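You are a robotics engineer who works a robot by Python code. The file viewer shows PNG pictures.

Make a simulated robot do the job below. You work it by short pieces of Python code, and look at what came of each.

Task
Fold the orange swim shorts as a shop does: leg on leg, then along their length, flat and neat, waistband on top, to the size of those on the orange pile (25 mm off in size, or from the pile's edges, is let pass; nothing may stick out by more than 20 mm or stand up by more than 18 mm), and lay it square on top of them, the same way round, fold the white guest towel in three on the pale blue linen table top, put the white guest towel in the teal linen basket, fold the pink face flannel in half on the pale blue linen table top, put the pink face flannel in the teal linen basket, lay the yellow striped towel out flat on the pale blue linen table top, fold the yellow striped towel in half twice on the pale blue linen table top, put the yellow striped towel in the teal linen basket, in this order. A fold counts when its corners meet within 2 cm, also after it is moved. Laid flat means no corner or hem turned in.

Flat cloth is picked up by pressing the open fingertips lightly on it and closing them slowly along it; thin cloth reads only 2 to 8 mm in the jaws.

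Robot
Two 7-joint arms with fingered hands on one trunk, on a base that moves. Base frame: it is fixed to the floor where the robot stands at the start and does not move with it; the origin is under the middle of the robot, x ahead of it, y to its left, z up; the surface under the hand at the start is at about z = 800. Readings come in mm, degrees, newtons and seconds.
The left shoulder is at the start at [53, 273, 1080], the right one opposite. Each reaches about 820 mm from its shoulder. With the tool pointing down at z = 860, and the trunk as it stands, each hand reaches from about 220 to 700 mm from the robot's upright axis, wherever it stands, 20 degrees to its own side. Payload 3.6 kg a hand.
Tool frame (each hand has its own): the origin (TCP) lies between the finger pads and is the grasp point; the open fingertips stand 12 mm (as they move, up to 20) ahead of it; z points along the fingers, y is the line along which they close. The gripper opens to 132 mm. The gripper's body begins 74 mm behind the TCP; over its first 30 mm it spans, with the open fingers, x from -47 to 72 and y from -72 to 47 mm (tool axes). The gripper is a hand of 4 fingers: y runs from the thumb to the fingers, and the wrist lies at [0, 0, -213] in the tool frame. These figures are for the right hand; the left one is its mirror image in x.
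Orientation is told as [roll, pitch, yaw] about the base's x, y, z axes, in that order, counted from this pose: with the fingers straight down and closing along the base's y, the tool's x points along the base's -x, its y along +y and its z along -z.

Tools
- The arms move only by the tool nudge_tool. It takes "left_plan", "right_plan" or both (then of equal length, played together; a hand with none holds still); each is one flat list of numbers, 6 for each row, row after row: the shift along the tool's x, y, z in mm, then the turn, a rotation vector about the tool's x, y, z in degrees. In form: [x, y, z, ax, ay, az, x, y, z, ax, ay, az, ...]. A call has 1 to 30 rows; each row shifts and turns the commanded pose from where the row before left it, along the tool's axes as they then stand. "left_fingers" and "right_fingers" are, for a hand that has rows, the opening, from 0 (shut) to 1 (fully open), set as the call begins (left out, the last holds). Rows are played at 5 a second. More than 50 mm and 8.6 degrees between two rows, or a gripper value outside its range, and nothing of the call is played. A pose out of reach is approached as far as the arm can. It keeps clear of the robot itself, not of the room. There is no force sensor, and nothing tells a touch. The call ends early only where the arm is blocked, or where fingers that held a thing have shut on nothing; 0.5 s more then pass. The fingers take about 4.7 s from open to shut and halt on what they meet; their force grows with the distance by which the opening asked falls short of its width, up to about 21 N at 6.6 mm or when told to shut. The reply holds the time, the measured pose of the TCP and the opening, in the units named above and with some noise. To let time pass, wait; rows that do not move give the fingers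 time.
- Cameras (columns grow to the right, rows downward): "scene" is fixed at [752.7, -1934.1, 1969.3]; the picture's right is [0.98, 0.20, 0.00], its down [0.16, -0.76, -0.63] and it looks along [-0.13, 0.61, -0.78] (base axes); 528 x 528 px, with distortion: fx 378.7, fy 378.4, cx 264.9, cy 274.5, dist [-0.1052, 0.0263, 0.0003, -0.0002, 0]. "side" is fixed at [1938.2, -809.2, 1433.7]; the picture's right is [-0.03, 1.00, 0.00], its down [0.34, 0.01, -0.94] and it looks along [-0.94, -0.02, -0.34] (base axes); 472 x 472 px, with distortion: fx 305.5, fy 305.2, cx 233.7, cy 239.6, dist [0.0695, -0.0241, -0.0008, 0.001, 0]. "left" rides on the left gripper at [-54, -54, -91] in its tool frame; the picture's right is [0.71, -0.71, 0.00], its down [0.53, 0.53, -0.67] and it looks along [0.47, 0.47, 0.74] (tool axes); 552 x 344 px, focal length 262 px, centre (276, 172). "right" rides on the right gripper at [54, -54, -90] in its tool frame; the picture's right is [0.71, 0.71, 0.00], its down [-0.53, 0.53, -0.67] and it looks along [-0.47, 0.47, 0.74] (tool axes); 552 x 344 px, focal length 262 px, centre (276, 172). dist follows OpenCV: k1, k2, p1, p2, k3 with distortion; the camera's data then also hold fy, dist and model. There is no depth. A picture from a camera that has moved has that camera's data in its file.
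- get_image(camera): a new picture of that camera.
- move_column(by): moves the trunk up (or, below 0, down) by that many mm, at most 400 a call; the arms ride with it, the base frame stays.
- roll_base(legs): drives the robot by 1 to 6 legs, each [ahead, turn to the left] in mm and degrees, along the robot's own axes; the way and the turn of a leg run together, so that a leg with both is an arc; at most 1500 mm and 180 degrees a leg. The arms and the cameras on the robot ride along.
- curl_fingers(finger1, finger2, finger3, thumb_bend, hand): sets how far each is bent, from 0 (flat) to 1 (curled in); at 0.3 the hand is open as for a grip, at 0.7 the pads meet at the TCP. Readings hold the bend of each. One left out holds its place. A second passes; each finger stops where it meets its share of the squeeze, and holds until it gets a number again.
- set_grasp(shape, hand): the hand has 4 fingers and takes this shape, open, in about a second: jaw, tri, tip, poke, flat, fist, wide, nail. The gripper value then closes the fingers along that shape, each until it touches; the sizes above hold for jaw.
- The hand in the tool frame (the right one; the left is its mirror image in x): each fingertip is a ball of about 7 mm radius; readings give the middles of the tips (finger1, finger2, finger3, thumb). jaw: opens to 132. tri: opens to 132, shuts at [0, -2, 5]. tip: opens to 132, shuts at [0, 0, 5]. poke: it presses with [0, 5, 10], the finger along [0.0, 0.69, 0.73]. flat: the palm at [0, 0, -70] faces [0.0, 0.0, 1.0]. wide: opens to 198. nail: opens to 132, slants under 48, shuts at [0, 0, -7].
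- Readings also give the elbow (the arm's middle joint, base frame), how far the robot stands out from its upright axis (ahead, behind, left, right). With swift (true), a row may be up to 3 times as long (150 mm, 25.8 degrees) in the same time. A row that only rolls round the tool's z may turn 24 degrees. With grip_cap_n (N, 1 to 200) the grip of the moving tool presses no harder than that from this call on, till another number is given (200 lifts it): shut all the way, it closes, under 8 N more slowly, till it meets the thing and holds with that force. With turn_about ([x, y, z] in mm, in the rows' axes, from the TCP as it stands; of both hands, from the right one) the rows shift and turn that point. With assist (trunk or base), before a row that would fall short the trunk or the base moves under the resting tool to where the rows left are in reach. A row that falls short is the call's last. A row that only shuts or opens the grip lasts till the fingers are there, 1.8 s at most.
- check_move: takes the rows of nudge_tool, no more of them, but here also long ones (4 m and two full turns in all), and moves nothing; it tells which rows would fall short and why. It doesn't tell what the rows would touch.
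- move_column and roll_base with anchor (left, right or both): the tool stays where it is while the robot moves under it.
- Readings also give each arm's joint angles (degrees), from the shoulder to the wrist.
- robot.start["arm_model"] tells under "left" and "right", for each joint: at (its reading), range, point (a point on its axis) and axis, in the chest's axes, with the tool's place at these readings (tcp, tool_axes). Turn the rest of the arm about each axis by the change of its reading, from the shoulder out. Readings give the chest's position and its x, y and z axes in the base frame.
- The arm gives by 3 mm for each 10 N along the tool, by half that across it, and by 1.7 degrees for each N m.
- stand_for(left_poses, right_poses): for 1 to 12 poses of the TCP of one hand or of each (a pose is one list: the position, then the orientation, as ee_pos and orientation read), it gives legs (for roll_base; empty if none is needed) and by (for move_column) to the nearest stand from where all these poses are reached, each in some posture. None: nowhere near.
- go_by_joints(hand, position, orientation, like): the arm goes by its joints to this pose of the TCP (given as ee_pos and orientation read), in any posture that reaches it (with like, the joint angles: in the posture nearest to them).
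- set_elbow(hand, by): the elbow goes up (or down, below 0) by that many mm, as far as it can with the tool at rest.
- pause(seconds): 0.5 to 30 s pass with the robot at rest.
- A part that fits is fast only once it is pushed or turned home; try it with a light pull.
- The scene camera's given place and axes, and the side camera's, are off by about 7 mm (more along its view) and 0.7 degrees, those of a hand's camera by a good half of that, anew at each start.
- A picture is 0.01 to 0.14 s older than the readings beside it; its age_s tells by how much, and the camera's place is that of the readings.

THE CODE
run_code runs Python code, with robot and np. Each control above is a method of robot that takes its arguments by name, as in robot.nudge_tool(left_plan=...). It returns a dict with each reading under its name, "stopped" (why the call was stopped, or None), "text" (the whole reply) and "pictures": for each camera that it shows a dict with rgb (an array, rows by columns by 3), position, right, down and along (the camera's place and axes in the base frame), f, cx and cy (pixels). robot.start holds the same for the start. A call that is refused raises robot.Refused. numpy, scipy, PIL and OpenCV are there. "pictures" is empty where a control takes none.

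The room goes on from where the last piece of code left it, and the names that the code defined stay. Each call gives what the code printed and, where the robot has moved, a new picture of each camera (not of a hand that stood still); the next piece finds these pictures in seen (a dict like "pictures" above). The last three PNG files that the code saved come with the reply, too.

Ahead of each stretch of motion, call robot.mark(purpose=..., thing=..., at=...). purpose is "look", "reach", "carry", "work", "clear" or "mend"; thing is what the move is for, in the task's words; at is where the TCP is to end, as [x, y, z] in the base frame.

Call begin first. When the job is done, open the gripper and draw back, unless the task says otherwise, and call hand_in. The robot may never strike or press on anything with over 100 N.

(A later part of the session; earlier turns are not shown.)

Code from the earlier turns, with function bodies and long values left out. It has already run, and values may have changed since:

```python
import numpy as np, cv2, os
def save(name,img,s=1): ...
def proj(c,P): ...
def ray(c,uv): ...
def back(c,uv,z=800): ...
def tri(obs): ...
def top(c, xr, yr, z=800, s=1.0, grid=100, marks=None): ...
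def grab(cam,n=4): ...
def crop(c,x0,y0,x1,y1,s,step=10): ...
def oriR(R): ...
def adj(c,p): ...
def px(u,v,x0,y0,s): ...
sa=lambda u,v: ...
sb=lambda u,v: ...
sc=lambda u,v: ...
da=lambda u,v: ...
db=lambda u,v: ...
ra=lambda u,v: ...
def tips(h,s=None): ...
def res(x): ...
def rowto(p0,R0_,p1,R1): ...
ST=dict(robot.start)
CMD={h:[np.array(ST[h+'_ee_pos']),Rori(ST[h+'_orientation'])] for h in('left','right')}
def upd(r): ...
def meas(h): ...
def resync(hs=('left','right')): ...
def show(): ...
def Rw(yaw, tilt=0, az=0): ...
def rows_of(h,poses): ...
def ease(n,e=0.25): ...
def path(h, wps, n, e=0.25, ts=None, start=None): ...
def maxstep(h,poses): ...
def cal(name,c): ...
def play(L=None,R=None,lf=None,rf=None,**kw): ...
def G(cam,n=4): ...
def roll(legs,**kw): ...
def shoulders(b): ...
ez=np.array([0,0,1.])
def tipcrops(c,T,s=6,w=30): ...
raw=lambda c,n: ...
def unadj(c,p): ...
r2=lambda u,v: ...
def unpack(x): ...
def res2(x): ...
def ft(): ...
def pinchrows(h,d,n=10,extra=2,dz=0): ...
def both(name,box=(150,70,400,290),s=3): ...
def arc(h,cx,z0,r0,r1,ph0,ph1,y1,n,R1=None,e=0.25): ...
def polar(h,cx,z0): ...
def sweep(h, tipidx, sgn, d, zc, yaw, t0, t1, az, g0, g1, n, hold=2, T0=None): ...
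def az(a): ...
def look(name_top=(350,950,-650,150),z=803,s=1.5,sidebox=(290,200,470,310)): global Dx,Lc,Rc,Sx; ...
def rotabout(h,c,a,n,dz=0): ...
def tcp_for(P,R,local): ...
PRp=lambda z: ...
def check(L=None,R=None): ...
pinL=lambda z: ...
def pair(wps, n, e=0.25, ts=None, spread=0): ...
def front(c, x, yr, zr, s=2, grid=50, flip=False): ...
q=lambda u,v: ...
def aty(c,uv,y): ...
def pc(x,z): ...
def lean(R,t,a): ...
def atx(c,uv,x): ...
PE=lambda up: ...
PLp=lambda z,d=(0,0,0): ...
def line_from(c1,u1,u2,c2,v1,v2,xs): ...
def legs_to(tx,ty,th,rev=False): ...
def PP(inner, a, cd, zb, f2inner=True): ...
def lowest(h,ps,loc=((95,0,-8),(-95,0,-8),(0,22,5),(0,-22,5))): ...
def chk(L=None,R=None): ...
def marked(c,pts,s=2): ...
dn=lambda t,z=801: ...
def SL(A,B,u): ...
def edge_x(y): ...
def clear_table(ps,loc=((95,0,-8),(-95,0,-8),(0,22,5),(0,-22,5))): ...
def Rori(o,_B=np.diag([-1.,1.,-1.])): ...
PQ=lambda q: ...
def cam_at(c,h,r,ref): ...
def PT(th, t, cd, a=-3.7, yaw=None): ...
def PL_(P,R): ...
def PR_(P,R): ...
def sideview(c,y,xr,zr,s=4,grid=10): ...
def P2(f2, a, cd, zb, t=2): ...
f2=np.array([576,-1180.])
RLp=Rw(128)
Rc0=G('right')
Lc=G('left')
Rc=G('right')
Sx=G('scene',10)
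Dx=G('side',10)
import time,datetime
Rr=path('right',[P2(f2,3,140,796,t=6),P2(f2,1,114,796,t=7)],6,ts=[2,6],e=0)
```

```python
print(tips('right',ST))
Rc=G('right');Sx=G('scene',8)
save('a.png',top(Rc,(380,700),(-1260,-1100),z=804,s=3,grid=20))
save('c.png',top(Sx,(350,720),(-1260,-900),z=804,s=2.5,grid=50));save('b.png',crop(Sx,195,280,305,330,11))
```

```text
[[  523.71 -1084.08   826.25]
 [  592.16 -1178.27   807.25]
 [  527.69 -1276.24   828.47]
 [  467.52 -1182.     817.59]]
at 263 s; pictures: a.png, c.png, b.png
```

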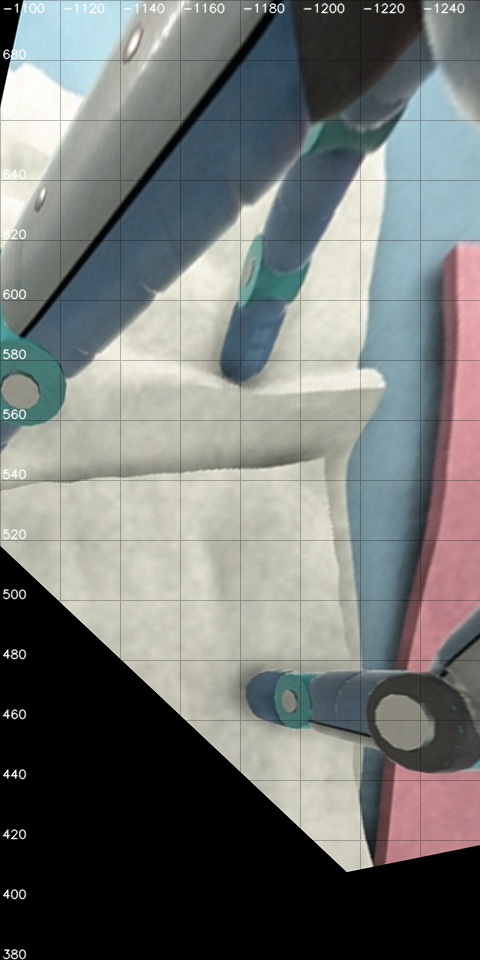

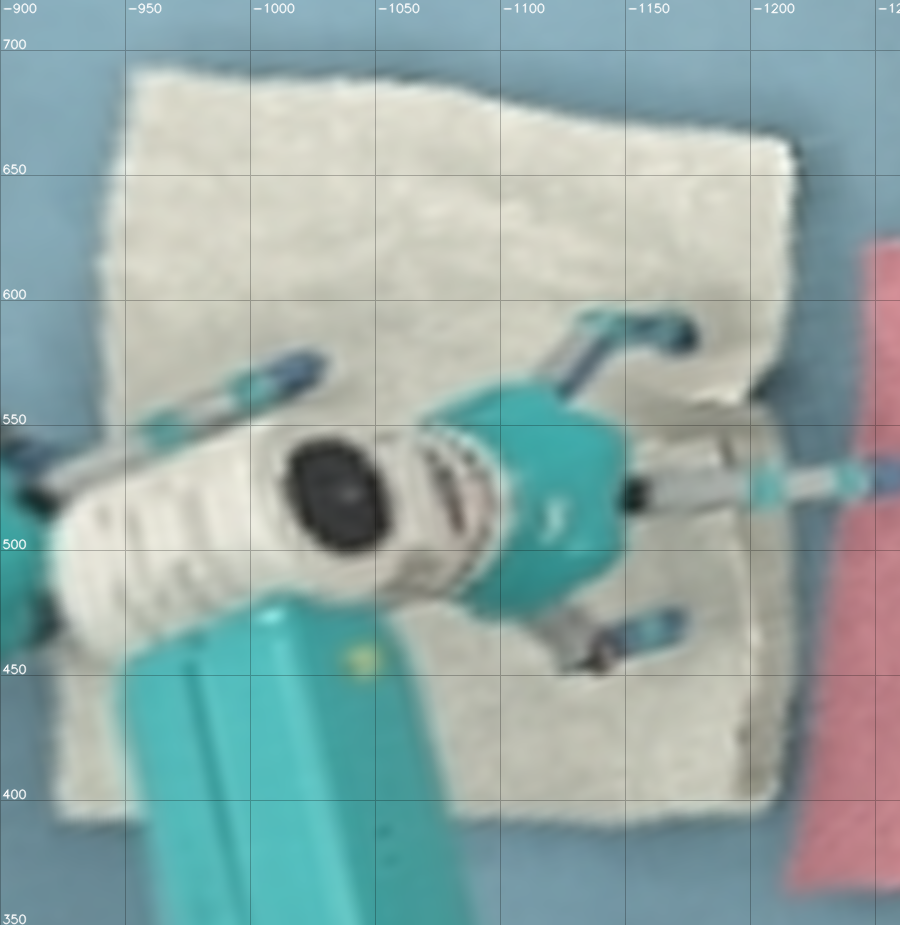

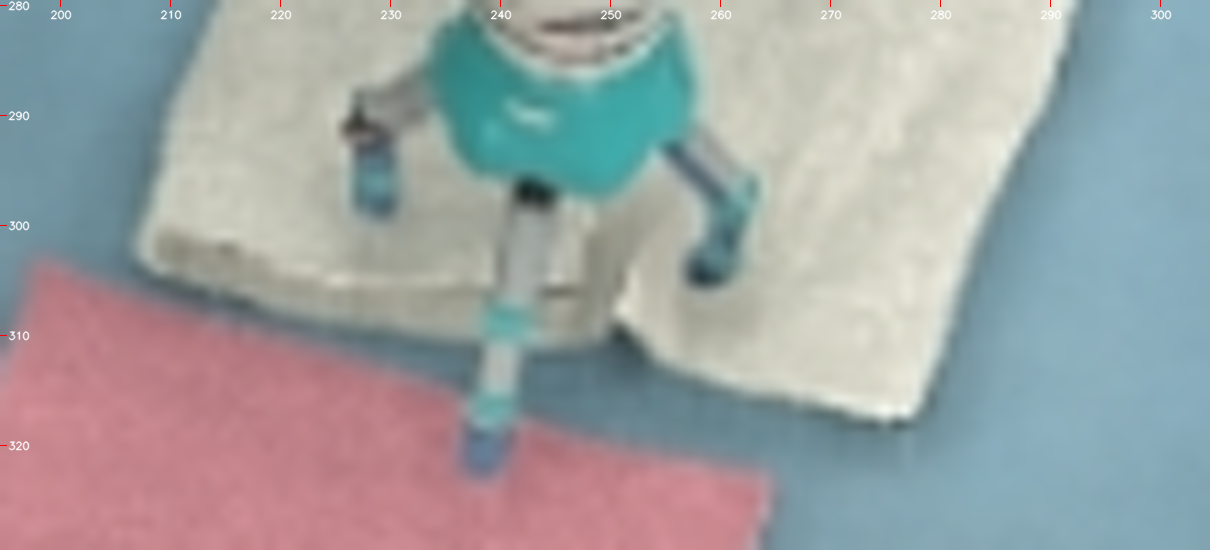

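```python
f2=np.array([589,-1179.])
play(None,path('right',[P2(f2,1.4,122,795.5,t=2.4)],3,e=0));show();print(tips('right',ST))
Rr=path('right',[P2(f2-[2,0],4.5,146,795.5,t=2.1)],6,e=0);Rr+=[Rr[-1]]
play(None,Rr,rf=1.0);show();print(tips('right',ST),ST['right_fingertips'])
Rc0=Rc;Sx0=Sx
Lc=G('left');Rc=G('right');Sx=G('scene')
save('a.png',np.hstack([top(Rc0,(380,700),(-1260,-1100),z=804,s=3,grid=20),top(Rc,(380,700),(-1260,-1100),z=804,s=3,grid=20)]))
save('c.png',np.hstack([top(Sx0,(350,720),(-1260,-900),z=804,s=1.6,grid=50),top(Sx,(350,720),(-1260,-900),z=804,s=1.6,grid=50)]))
```

```text
left [506.7, -956.1, 816.8] [0.1, 0.2, 128.1] err [-0.4  0.   0.2] w 21.8 q [71.1, 13.2, -67.4, 46.5, 71.4, -79.5, -93.7] elb [294.0, -757.1, 1086.9]
right [527.3, -1179.5, 815.0] [-2.0, 0.0, -88.6] err [-0.98  0.98  4.95] w 93.9 q [72.4, 15.4, -67.6, 34.5, 76.0, -79.3, 27.4] elb [272.0, -1282.9, 1096.9]
t 264.6 base [-57.0, -1000.8, -2.7] chest [-47.3, -1006.5, 1183.5] [-456.0, 220.0]
[[  525.66 -1083.41   823.68]
 [  578.22 -1178.06   806.72]
 [  529.51 -1275.57   825.51]
 [  470.16 -1181.3    811.09]]
left [507.1, -956.2, 816.6] [0.1, 0.2, 128.1] err [ 0.  -0.1  0. ] w 22.9 q [71.1, 13.2, -67.4, 46.6, 71.4, -79.6, -93.7] elb [294.0, -757.1, 1086.9]
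right [513.8, -1183.8, 812.8] [-1.9, 0.2, -85.7] err [-0.66  0.91  2.63] w 131.4 q [70.0, 20.3, -67.9, 45.2, 75.0, -80.1, 29.9] elb [269.1, -1312.0, 1091.0]
t 266.6 base [-57.0, -1000.8, -2.7] chest [-46.5, -1006.6, 1183.6] [-456.0, 220.0]
[[  507.28 -1087.95   821.82]
 [  589.86 -1178.26   807.27]
 [  520.86 -1279.68   822.98]
 [  442.03 -1188.49   810.29]] [[96.1, 0.4, -8.7], [-0.2, 76.4, 3.0], [-96.1, -0.5, -10.5], [0.7, -71.8, 4.9]]
at 267 s; pictures: scene, right, side, a.png, c.png
```

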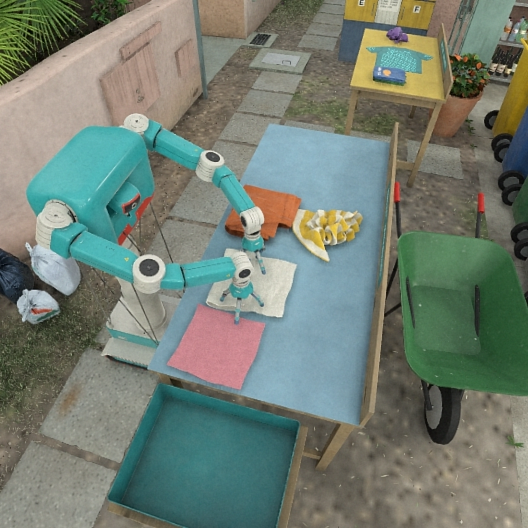

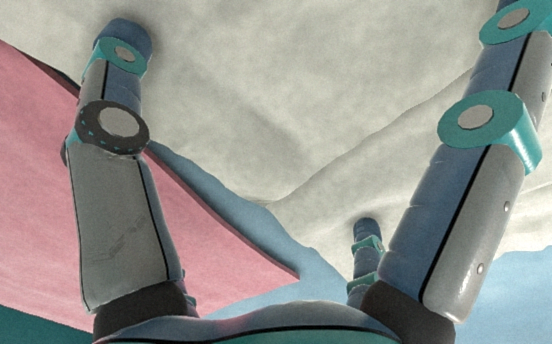

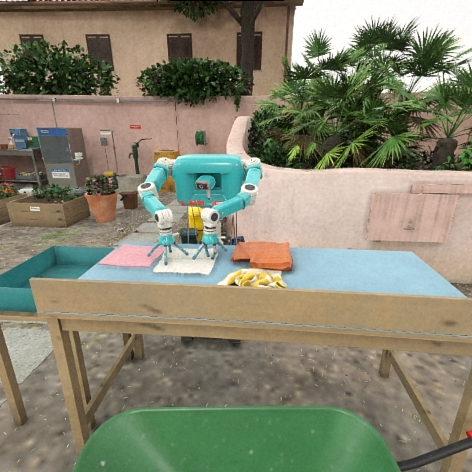

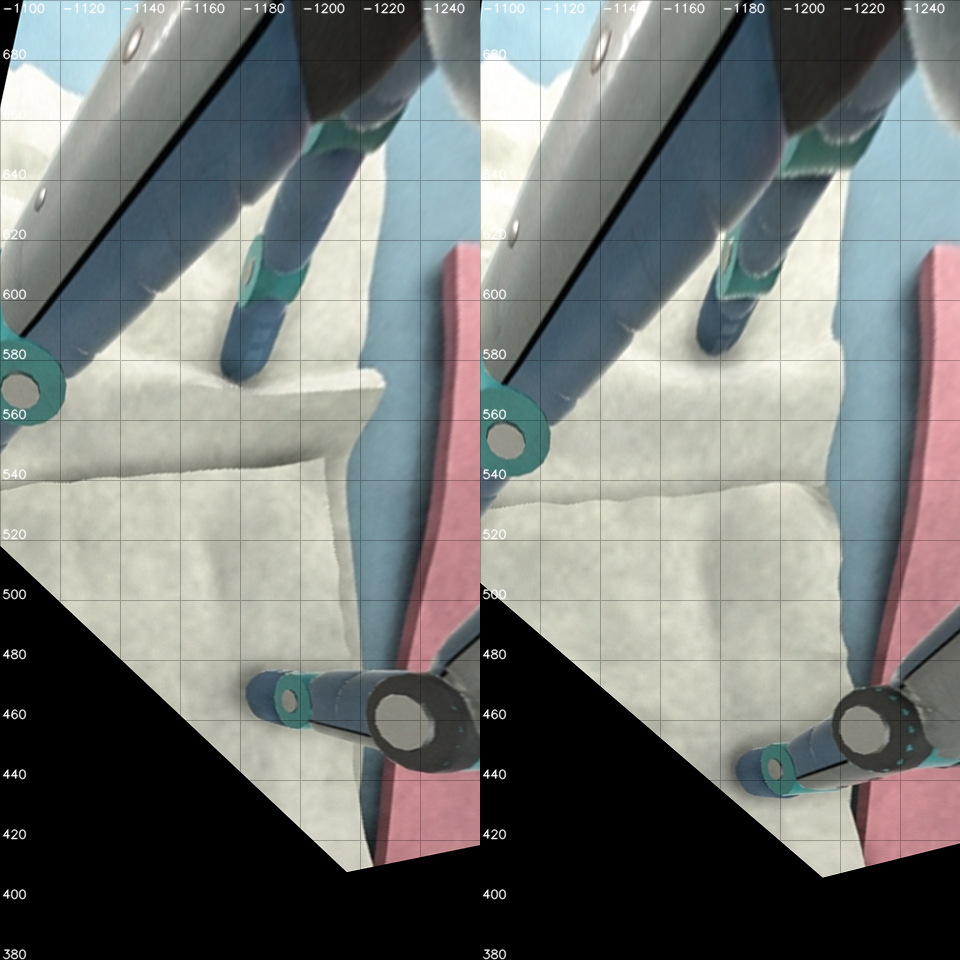

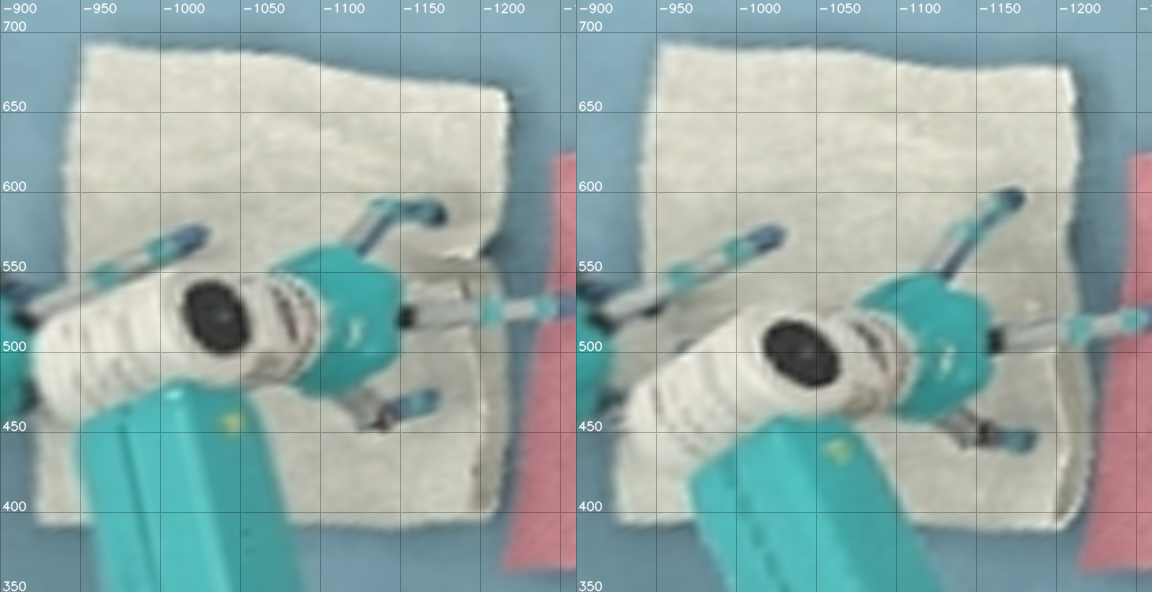

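```python
robot.mark(purpose='reach',thing='white guest towel',at=[667,-1190,811])
Lr=path('left',[(CMD['left'][0]+ez*25,CMD['left'][1]),(np.array([512,-945,872.]),Rw(90))],10,ts=[2.5,10])
Rr=path('right',[(CMD['right'][0]+ez*28,CMD['right'][1]),(np.array([510,-1168,872.]),Rw(-90))],10,ts=[2.5,10])
if check(Lr,Rr):
    play(Lr[:2],Rr[:2]);play(Lr[2:],Rr[2:],lf=28/132,rf=28/132)
    r=roll([[165,-3]]);show()
    Lc=G('left');Rc=G('right');Sx=G('scene');Dx=G('side')
    save('a.png',np.vstack([crop(Lc,0,0,552,344,2,20),crop(Rc,0,0,552,344,2,20)]))
    save('b.png',np.hstack([top(Lc,(480,740),(-1060,-880),z=801,s=3,grid=20,marks=tips('left',ST)),top(Rc,(480,740),(-1260,-1080),z=801,s=3,grid=20,marks=tips('right',ST))]))
    save('c.png',top(Sx,(350,720),(-1260,-900),z=804,s=2.5,grid=50))
```

```text
left n 10 max step 10.8 5.9
right n 10 max step 12.1 0.8
every row is in reach
left [681.3, -982.3, 871.2] [0.0, -0.3, 87.4] err [0. 0. 0.] w 26.0 q [73.9, 22.3, -66.2, 63.5, 73.8, -86.5, -123.8] elb [485.0, -742.0, 1116.0]
right [666.8, -1203.4, 870.9] [-0.5, -0.2, -92.4] err [0. 0. 0.] w 27.3 q [72.2, 27.8, -65.2, 66.0, 74.2, -87.4, 47.0] elb [421.0, -1374.0, 1115.8]
t 272.3 base [109.9, -1015.1, -5.3] chest [140.9, -1021.1, 1181.1] [-456.0, 220.0]
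at 272 s; pictures: scene, right, left, side, a.png, b.png, c.png
```

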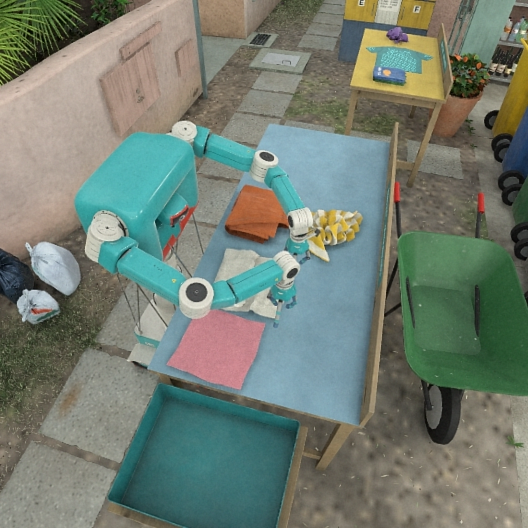

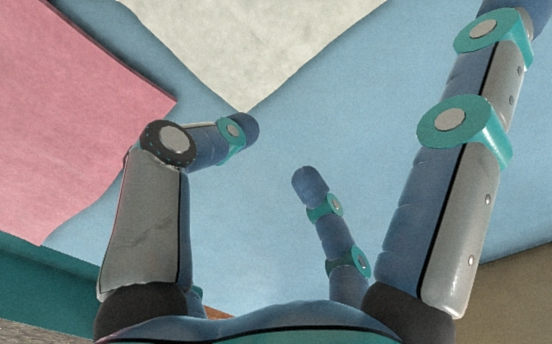

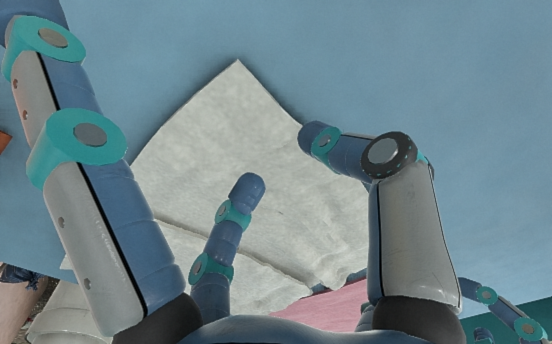

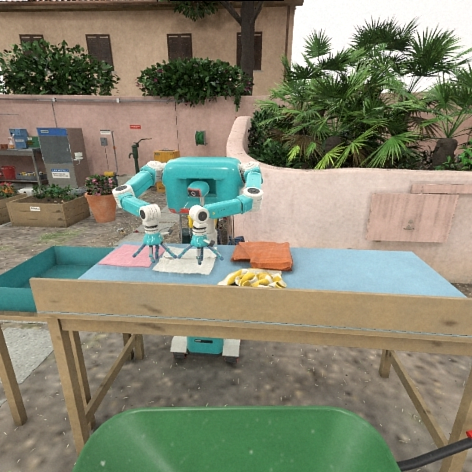

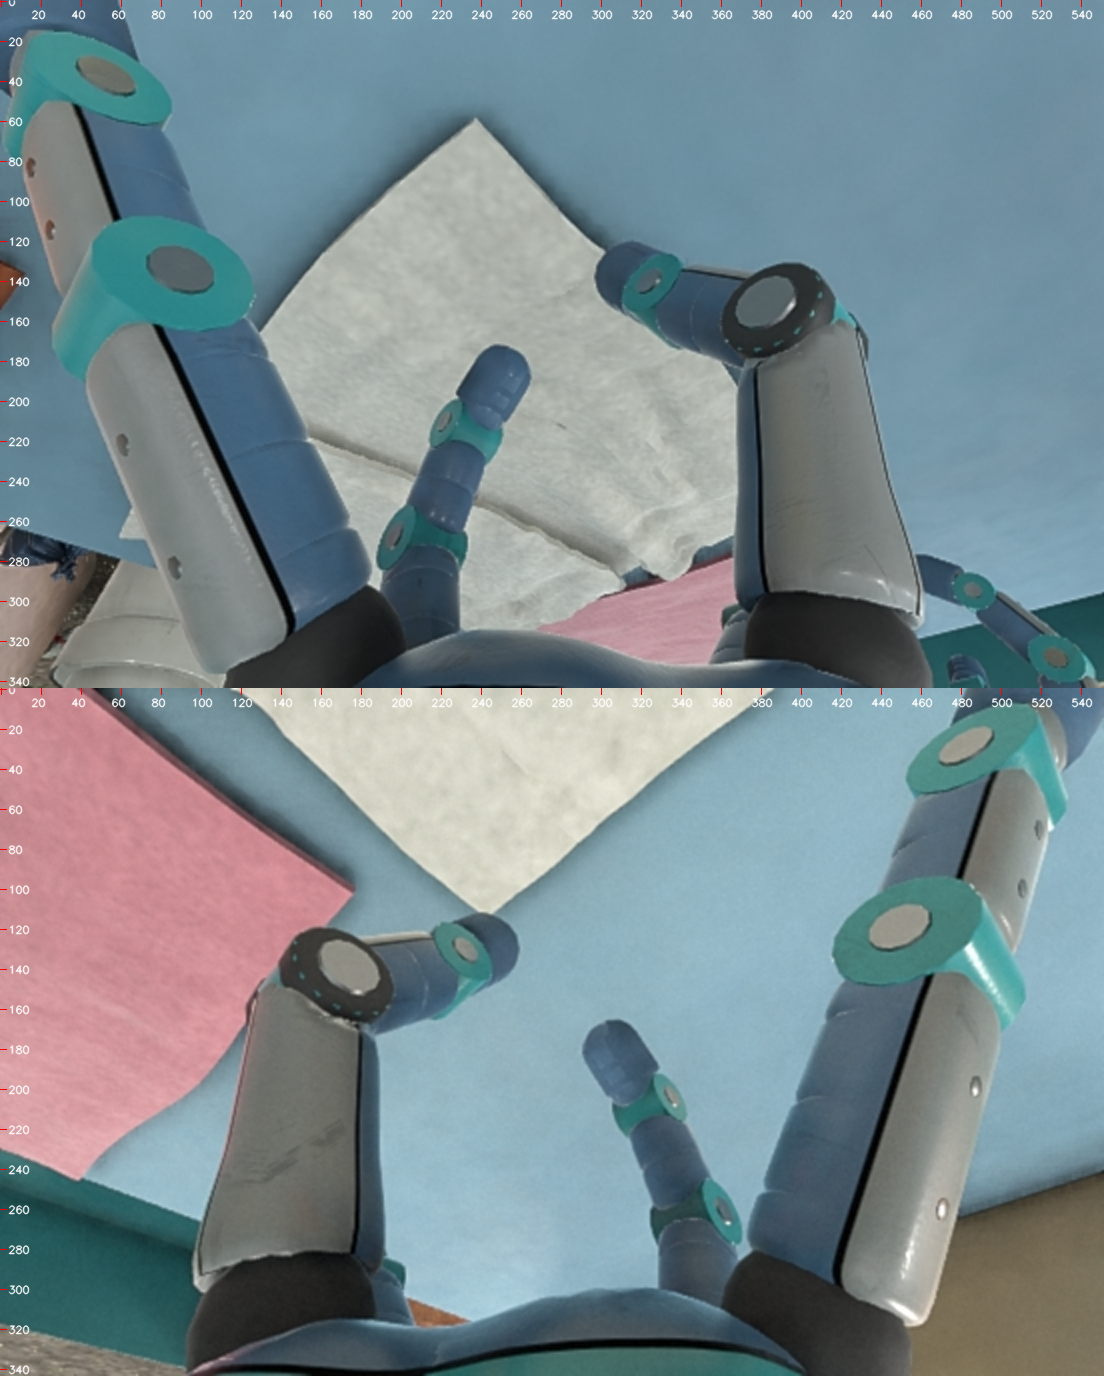

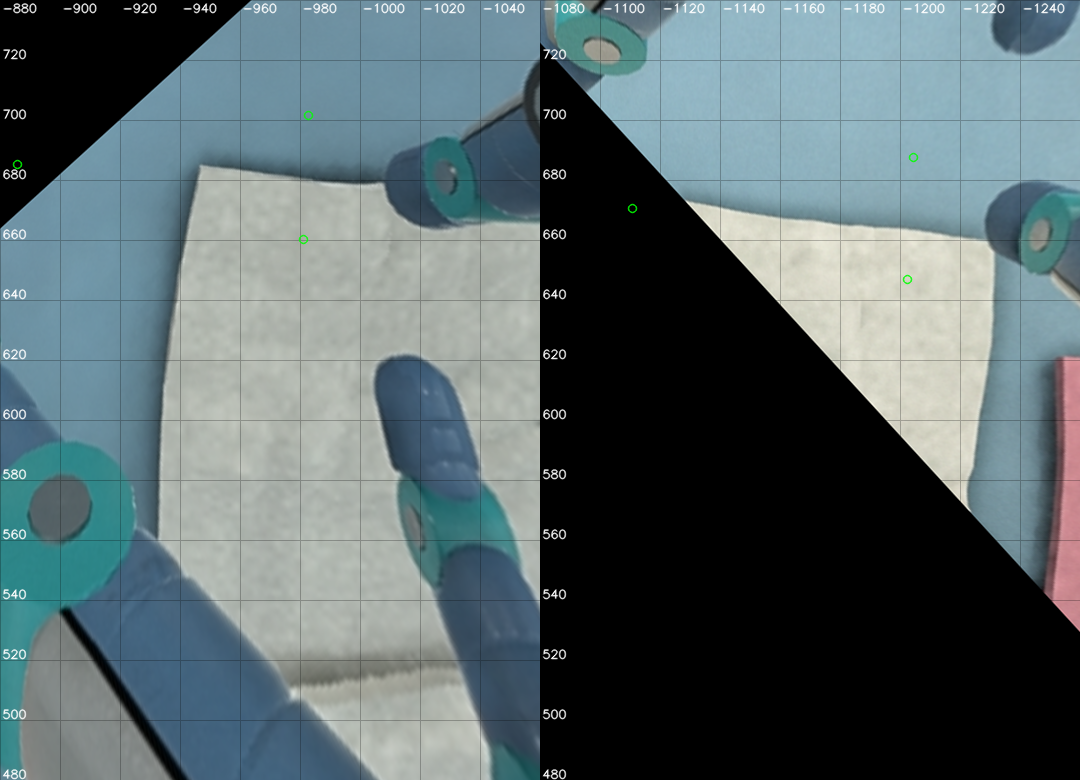

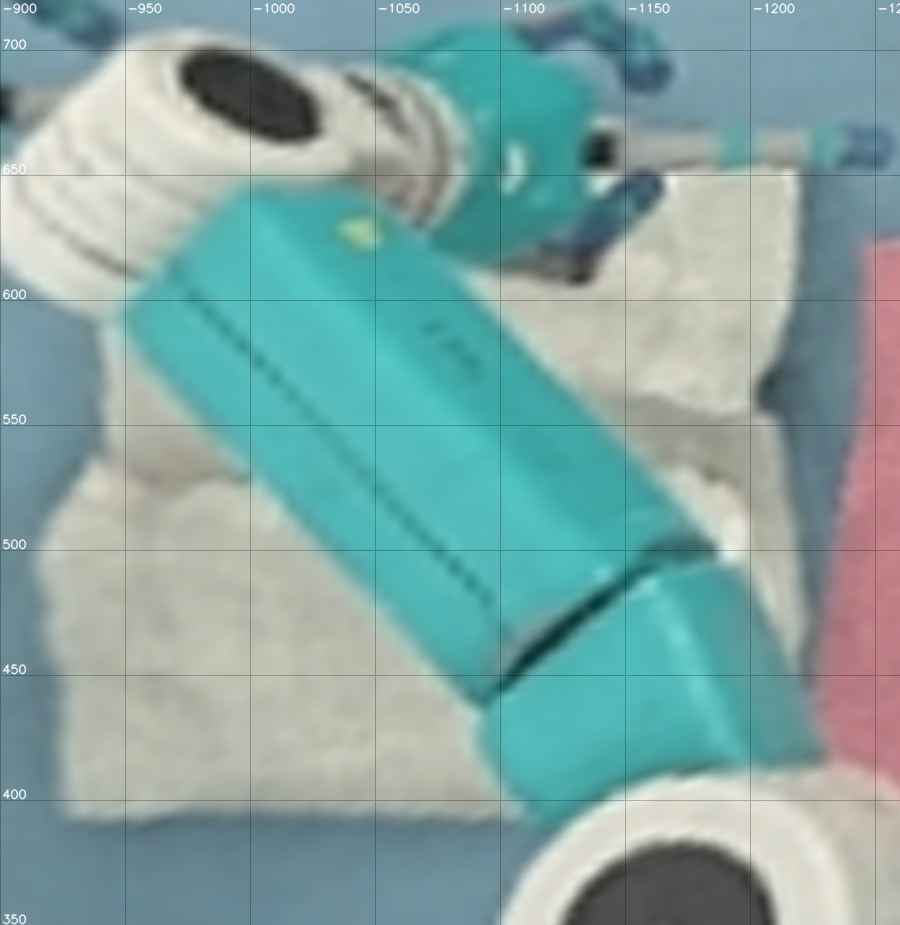

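```python
def PE2(inner,a,cd,zb,f2inner,t=4):
    p,R=PP(inner,a,cd,zb,f2inner);return (p,lean(R,t,a))
iL=np.array([654,-957.]);iR=np.array([632,-1214.5])
Lr=path('left',[PE2(iL,174,40,822,True),PE2(iL,174,40,797.5,True)],10,ts=[6,10])
Rr=path('right',[PE2(iR,173,41,822,False),PE2(iR,173,41,797.5,False)],10,ts=[6,10])
if check(Lr,Rr):
    play(Lr,Rr);show();print(tips('left',ST),tips('right',ST))
    Lc=G('left');Rc=G('right')
    save('a.png',np.vstack([crop(Lc,160,70,400,240,4,20),crop(Rc,160,70,400,240,4,20)]))
    save('b.png',np.hstack([top(Lc,(600,740),(-1040,-900),z=801,s=4,grid=20,marks=tips('left',ST)),top(Rc,(600,740),(-1280,-1140),z=801,s=4,grid=20,marks=tips('right',ST))]))
```

```text
left n 10 max step 9.5 1.0
right n 10 max step 8.8 1.1
every row is in reach
left [673.4, -959.3, 811.9] [3.9, 0.0, 84.0] err [-0.49 -0.21  2.4 ] w 26.9 q [68.7, 20.8, -67.2, 57.3, 73.6, -83.1, -133.0] elb [475.0, -741.1, 1084.9]
right [651.6, -1216.5, 811.0] [-3.9, -0.2, -97.2] err [-0.75  0.5   1.5 ] w 27.6 q [66.8, 25.6, -66.0, 60.6, 72.9, -84.3, 47.3] elb [410.9, -1370.9, 1084.9]
t 274.8 base [109.8, -1015.0, -5.4] chest [139.1, -1021.1, 1181.2] [-456.0, 220.0]
[[  683.57  -863.34   820.51]
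 [  653.56  -957.11   807.35]
 [  663.56 -1055.2    821.21]
 [  693.24  -961.08   805.63]] [[  663.36 -1124.63   817.28]
 [  671.85 -1219.18   804.8 ]
 [  640.08 -1310.67   819.73]
 [  631.57 -1213.88   807.26]]
at 275 s; pictures: scene, right, left, side, a.png, b.png
```

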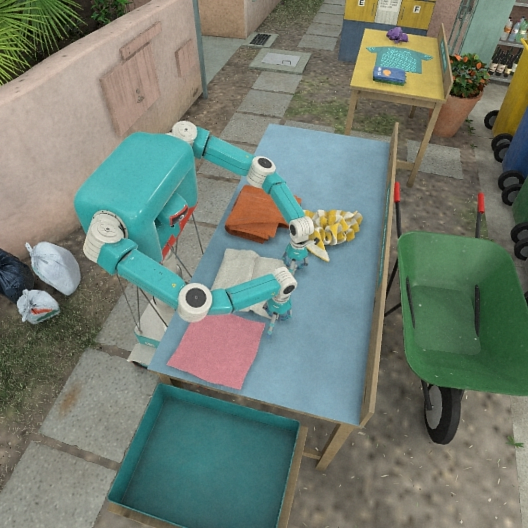

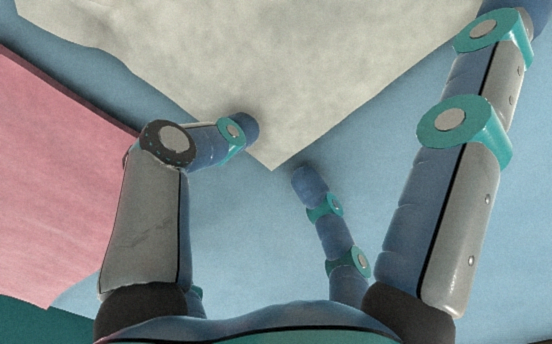

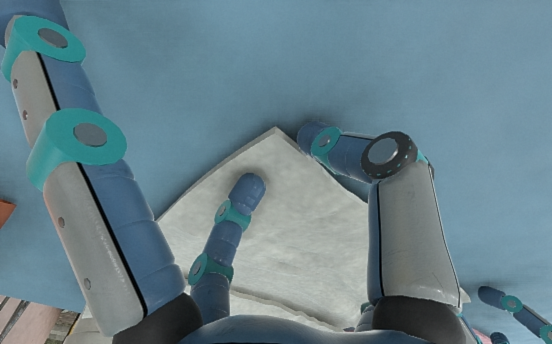

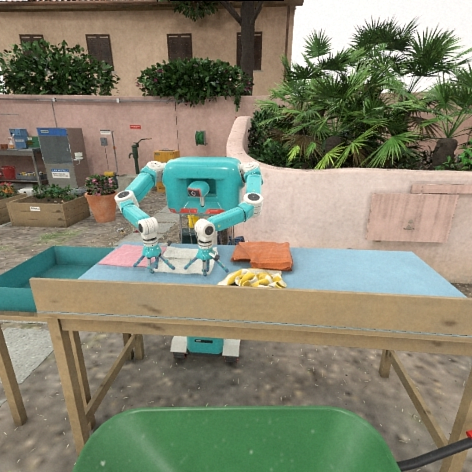

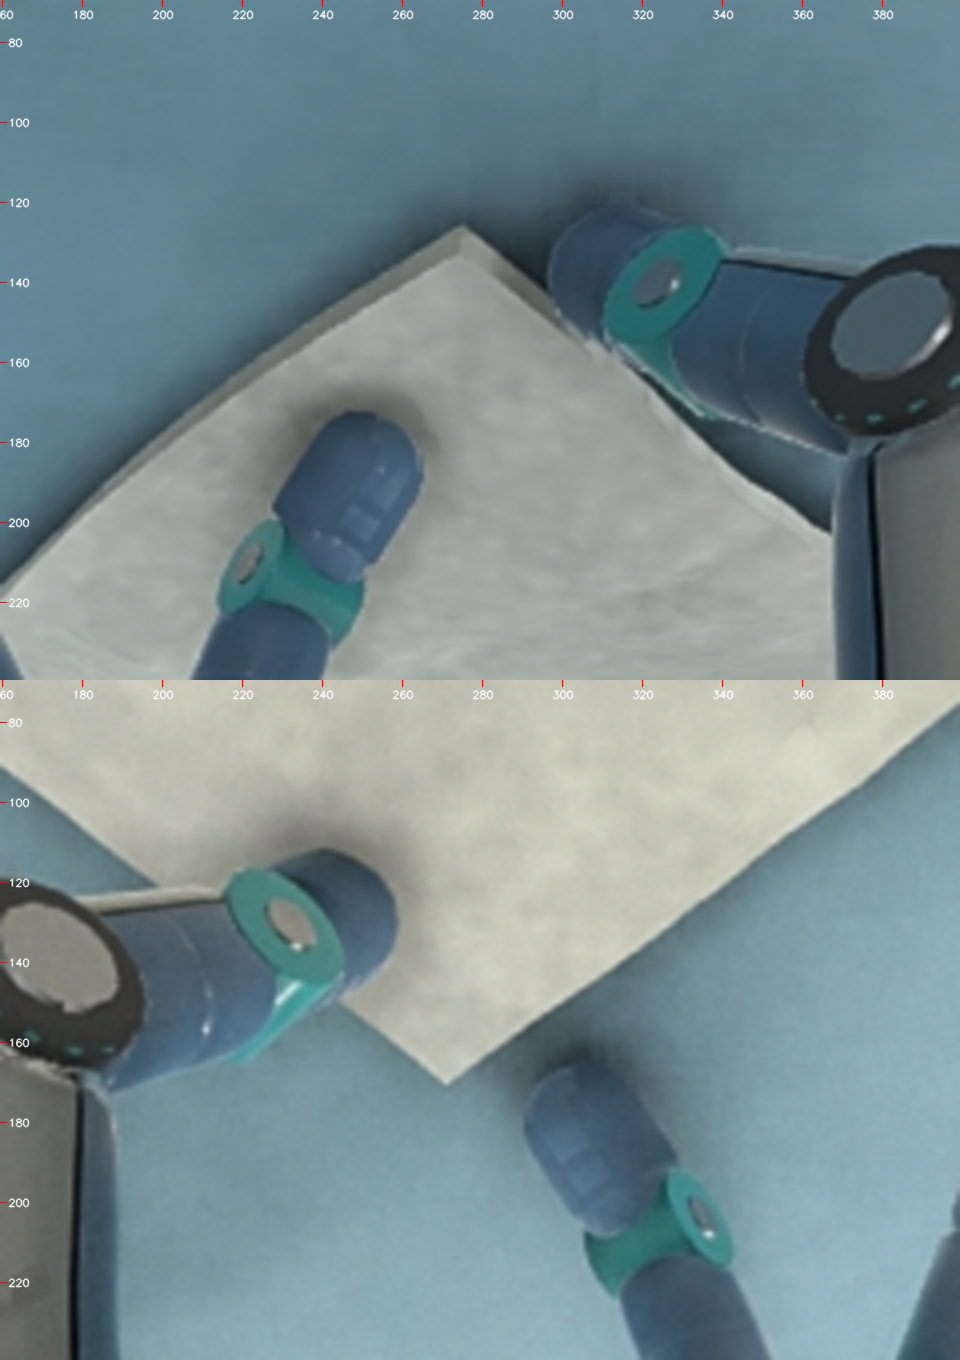

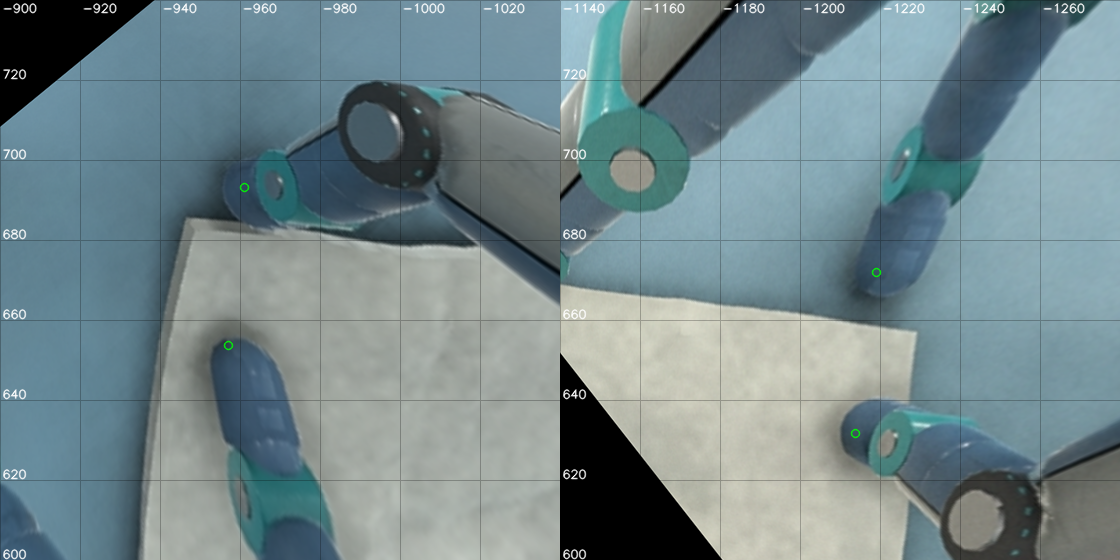

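```python
robot.mark(purpose='work',thing='white guest towel',at=[420,-1195,835])
play(pinchrows('left',az(174)*11.5,n=5,extra=2,dz=0.5),pinchrows('right',az(173)*12,n=5,extra=2),lf=0,rf=0,grip_cap_n=200)
show();print(ST['left_fingertips'],ST['right_fingertips'])
Lc0=G('left');Rc0=G('right')
play(path('left',[(CMD['left'][0]+np.array([-6,-1,32]),CMD['left'][1])],5),path('right',[(CMD['right'][0]+np.array([4,1,32]),CMD['right'][1])],5));show();print(ST['left_fingertips'],ST['right_fingertips'])
Lc=G('left');Rc=G('right');Sx=G('scene')
save('a.png',np.vstack([np.hstack([crop(c,180,90,380,230,3,20) for c in(Lc0,Lc)]),np.hstack([crop(c,180,90,380,230,3,20) for c in(Rc0,Rc)])]))
save('c.png',top(Sx,(350,720),(-1260,-900),z=804,s=2.5,grid=50))
```

```text
left [661.5, -958.3, 810.5] [3.9, 0.0, 83.6] err [-0.95 -0.41  0.5 ] w 10.6 q [67.5, 22.5, -67.5, 62.1, 73.0, -83.5, -130.5] elb [473.9, -730.0, 1082.0]
right [640.6, -1215.9, 811.6] [-3.8, 0.0, -96.8] err [ 0.16 -0.36  2.1 ] w 1.8 q [65.6, 27.6, -65.9, 65.6, 72.4, -84.6, 49.7] elb [407.0, -1382.0, 1082.0]
t 276.7 base [109.8, -1015.0, -5.4] chest [139.6, -1021.0, 1181.1] [-456.0, 220.0]
[[-83.6, 0.1, -0.8], [-0.2, 7.6, 3.1], [84.1, 0.0, -0.6], [0.2, -6.1, 2.6]] [[85.7, -0.4, -1.3], [0.6, 10.7, 5.8], [-86.8, -0.1, -1.2], [-0.1, -5.8, 5.4]]
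left [656.3, -958.6, 841.3] [3.9, -0.1, 83.9] err [-0.15  0.29 -0.7 ] w 10.4 q [68.9, 25.1, -65.9, 67.9, 74.0, -87.1, -127.1] elb [478.0, -718.9, 1094.0]
right [644.0, -1215.3, 841.3] [-4.0, 0.1, -97.2] err [-0.44 -0.76 -0.2 ] w 1.4 q [67.6, 28.9, -64.2, 67.8, 73.8, -87.9, 51.0] elb [410.0, -1385.8, 1095.0]
t 279.1 base [109.9, -1015.0, -5.4] chest [140.2, -1021.1, 1181.1] [-456.0, 220.0]
[[-74.6, 0.6, 4.1], [-0.2, 7.6, 3.1], [75.8, 0.2, 4.2], [0.2, -6.1, 2.6]] [[74.4, 0.4, 3.9], [-0.2, 8.5, 4.8], [-77.9, 0.2, 2.8], [0.6, -3.8, 4.5]]
at 279 s; pictures: scene, right, left, side, a.png, c.png
```

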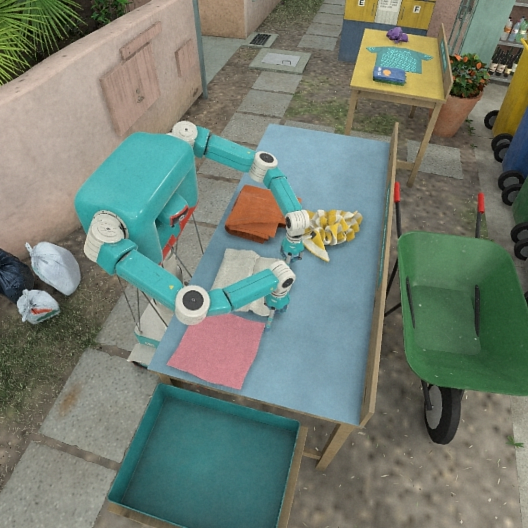

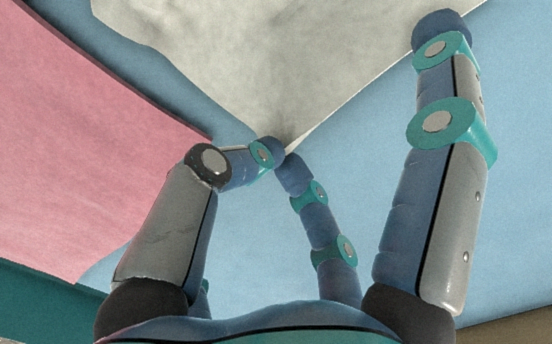

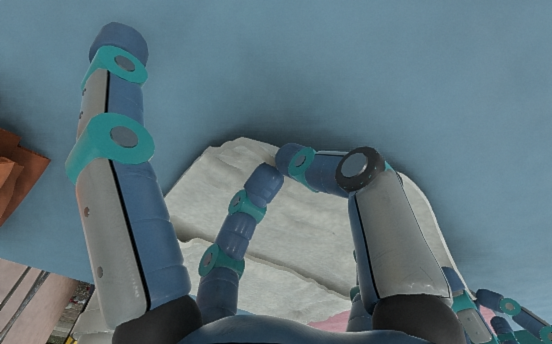

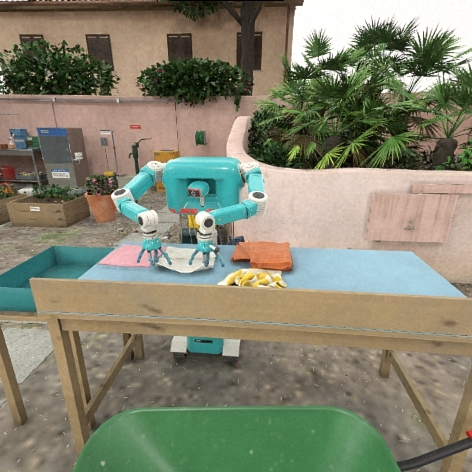

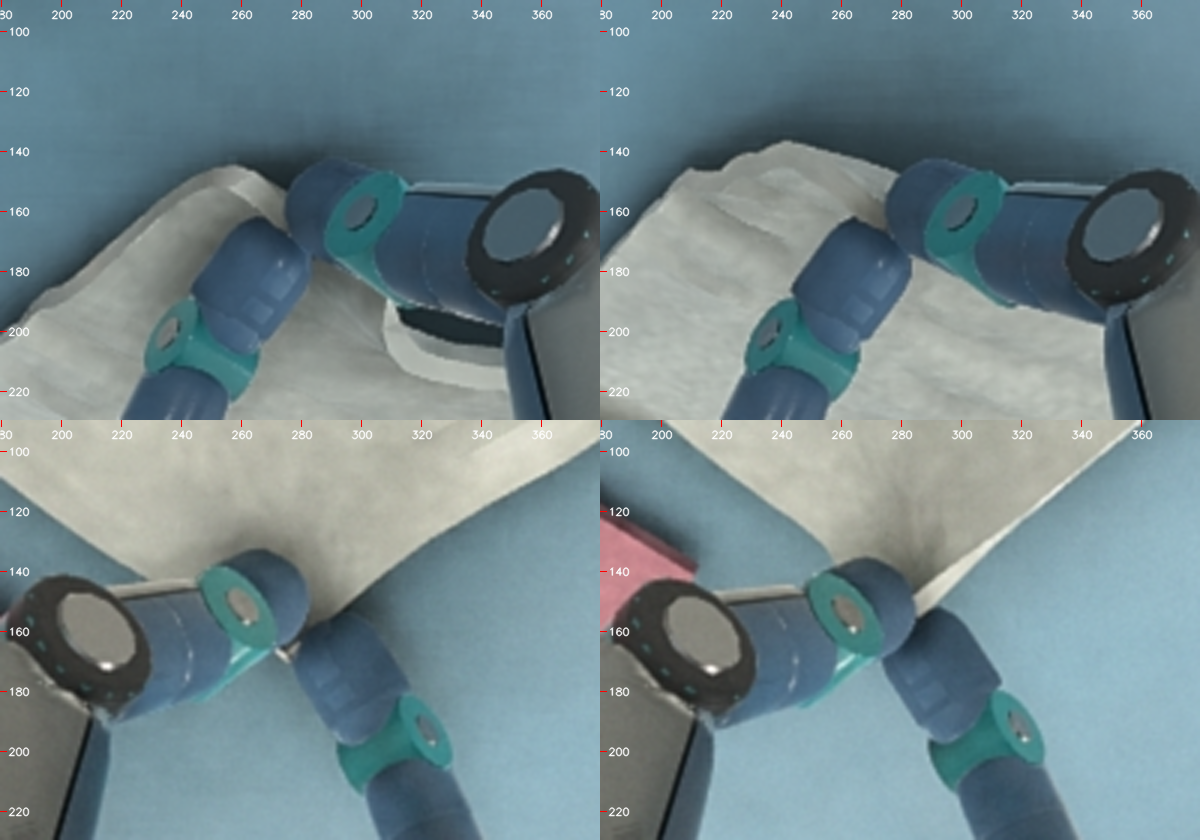

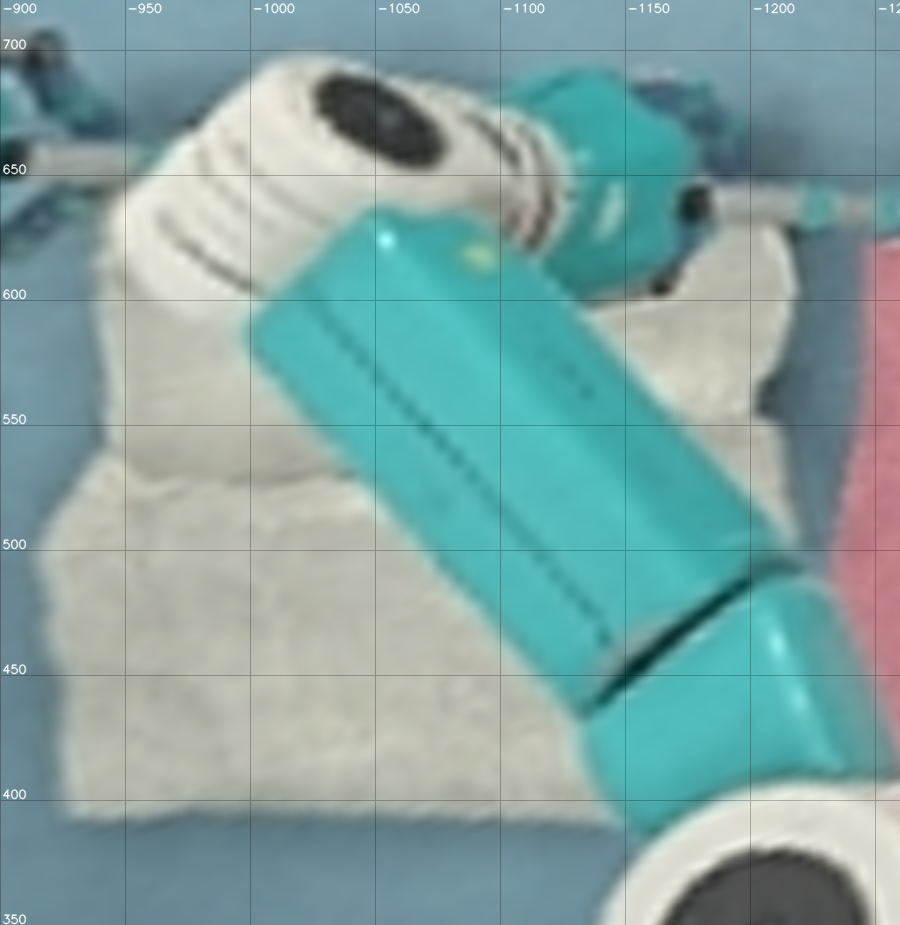

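```python
locL=[0,0.7,3];locR=[0,2.3,4.6]
RLe=lean(Rw(86.5-38),15,-3.5-38);RRe=lean(Rw(-93),15,-3)
prof=[(104,880),(58,918),(0,932),(-62,915),(-104,872),(-119,832)]
us=[0.08,0.25,0.45,0.7,0.92,1]
yl=np.linspace(-960,-949,6);yr=np.linspace(-1211,-1203,6)
wl=[PL_(np.array([531+d,y,z]),SL(CMD['left'][1],RLe,u)) for (d,z),u,y in zip(prof,us,yl)]
wr=[PR_(np.array([527+d,y,z]),SL(CMD['right'][1],RRe,u)) for (d,z),u,y in zip(prof,us,yr)]
ts=[3.5,7.5,11.5,15.5,19.5,23]
Lr=path('left',wl,24,ts=ts,e=0.15);Rr=path('right',wr,24,ts=ts,e=0.15)
print([round(float(np.linalg.norm(a[0]+a[1]@locL-b[0]-b[1]@locR))) for a,b in zip(Lr,Rr)])
print([(Lr[-1][0]+Lr[-1][1]@np.array(l)).round(0).tolist() for l in((95,0,-8),(-95,0,-8))])
if check(Lr,Rr):
    play(Lr,Rr);show()
    Lc=G('left');Rc=G('right');Sx=G('scene');Dx=G('side')
    save('a.png',np.vstack([crop(Lc,0,0,552,344,2,20),crop(Rc,0,0,552,344,2,20)]))
    save('b.png',top(Sx,(330,650),(-1280,-880),z=806,s=2.5,grid=50));save('c.png',crop(Dx,140,225,230,285,12))
```

```text
[255, 254, 252, 251, 251, 251, 251, 252, 252, 252, 252, 252, 252, 253, 253, 253, 253, 253, 253, 253, 254, 254, 254, 254]
[[347.0, -1019.0, 843.0], [473.0, -876.0, 843.0]]
left n 24 max step 17.8 2.6
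right n 24 max step 17.8 1.3
every row is in reach
left [412.8, -949.0, 833.6] [-15.4, 0.1, 48.7] err [ 0.88 -0.07 -1.48] w 10.0 q [55.6, 38.8, -82.8, 136.0, 40.4, -86.6, -108.5] elb [438.1, -626.0, 1048.8]
right [404.7, -1202.8, 835.6] [15.3, 0.2, -93.2] err [ 0.11  0.02 -0.25] w 1.3 q [50.0, 44.6, -77.2, 138.7, 39.3, -96.5, 97.1] elb [330.9, -1480.1, 1043.1]
t 285.1 base [109.8, -1015.0, -5.4] chest [139.2, -1021.5, 1180.3] [-456.0, 220.0]
at 285 s; pictures: scene, right, left, side, a.png, b.png, c.png
```

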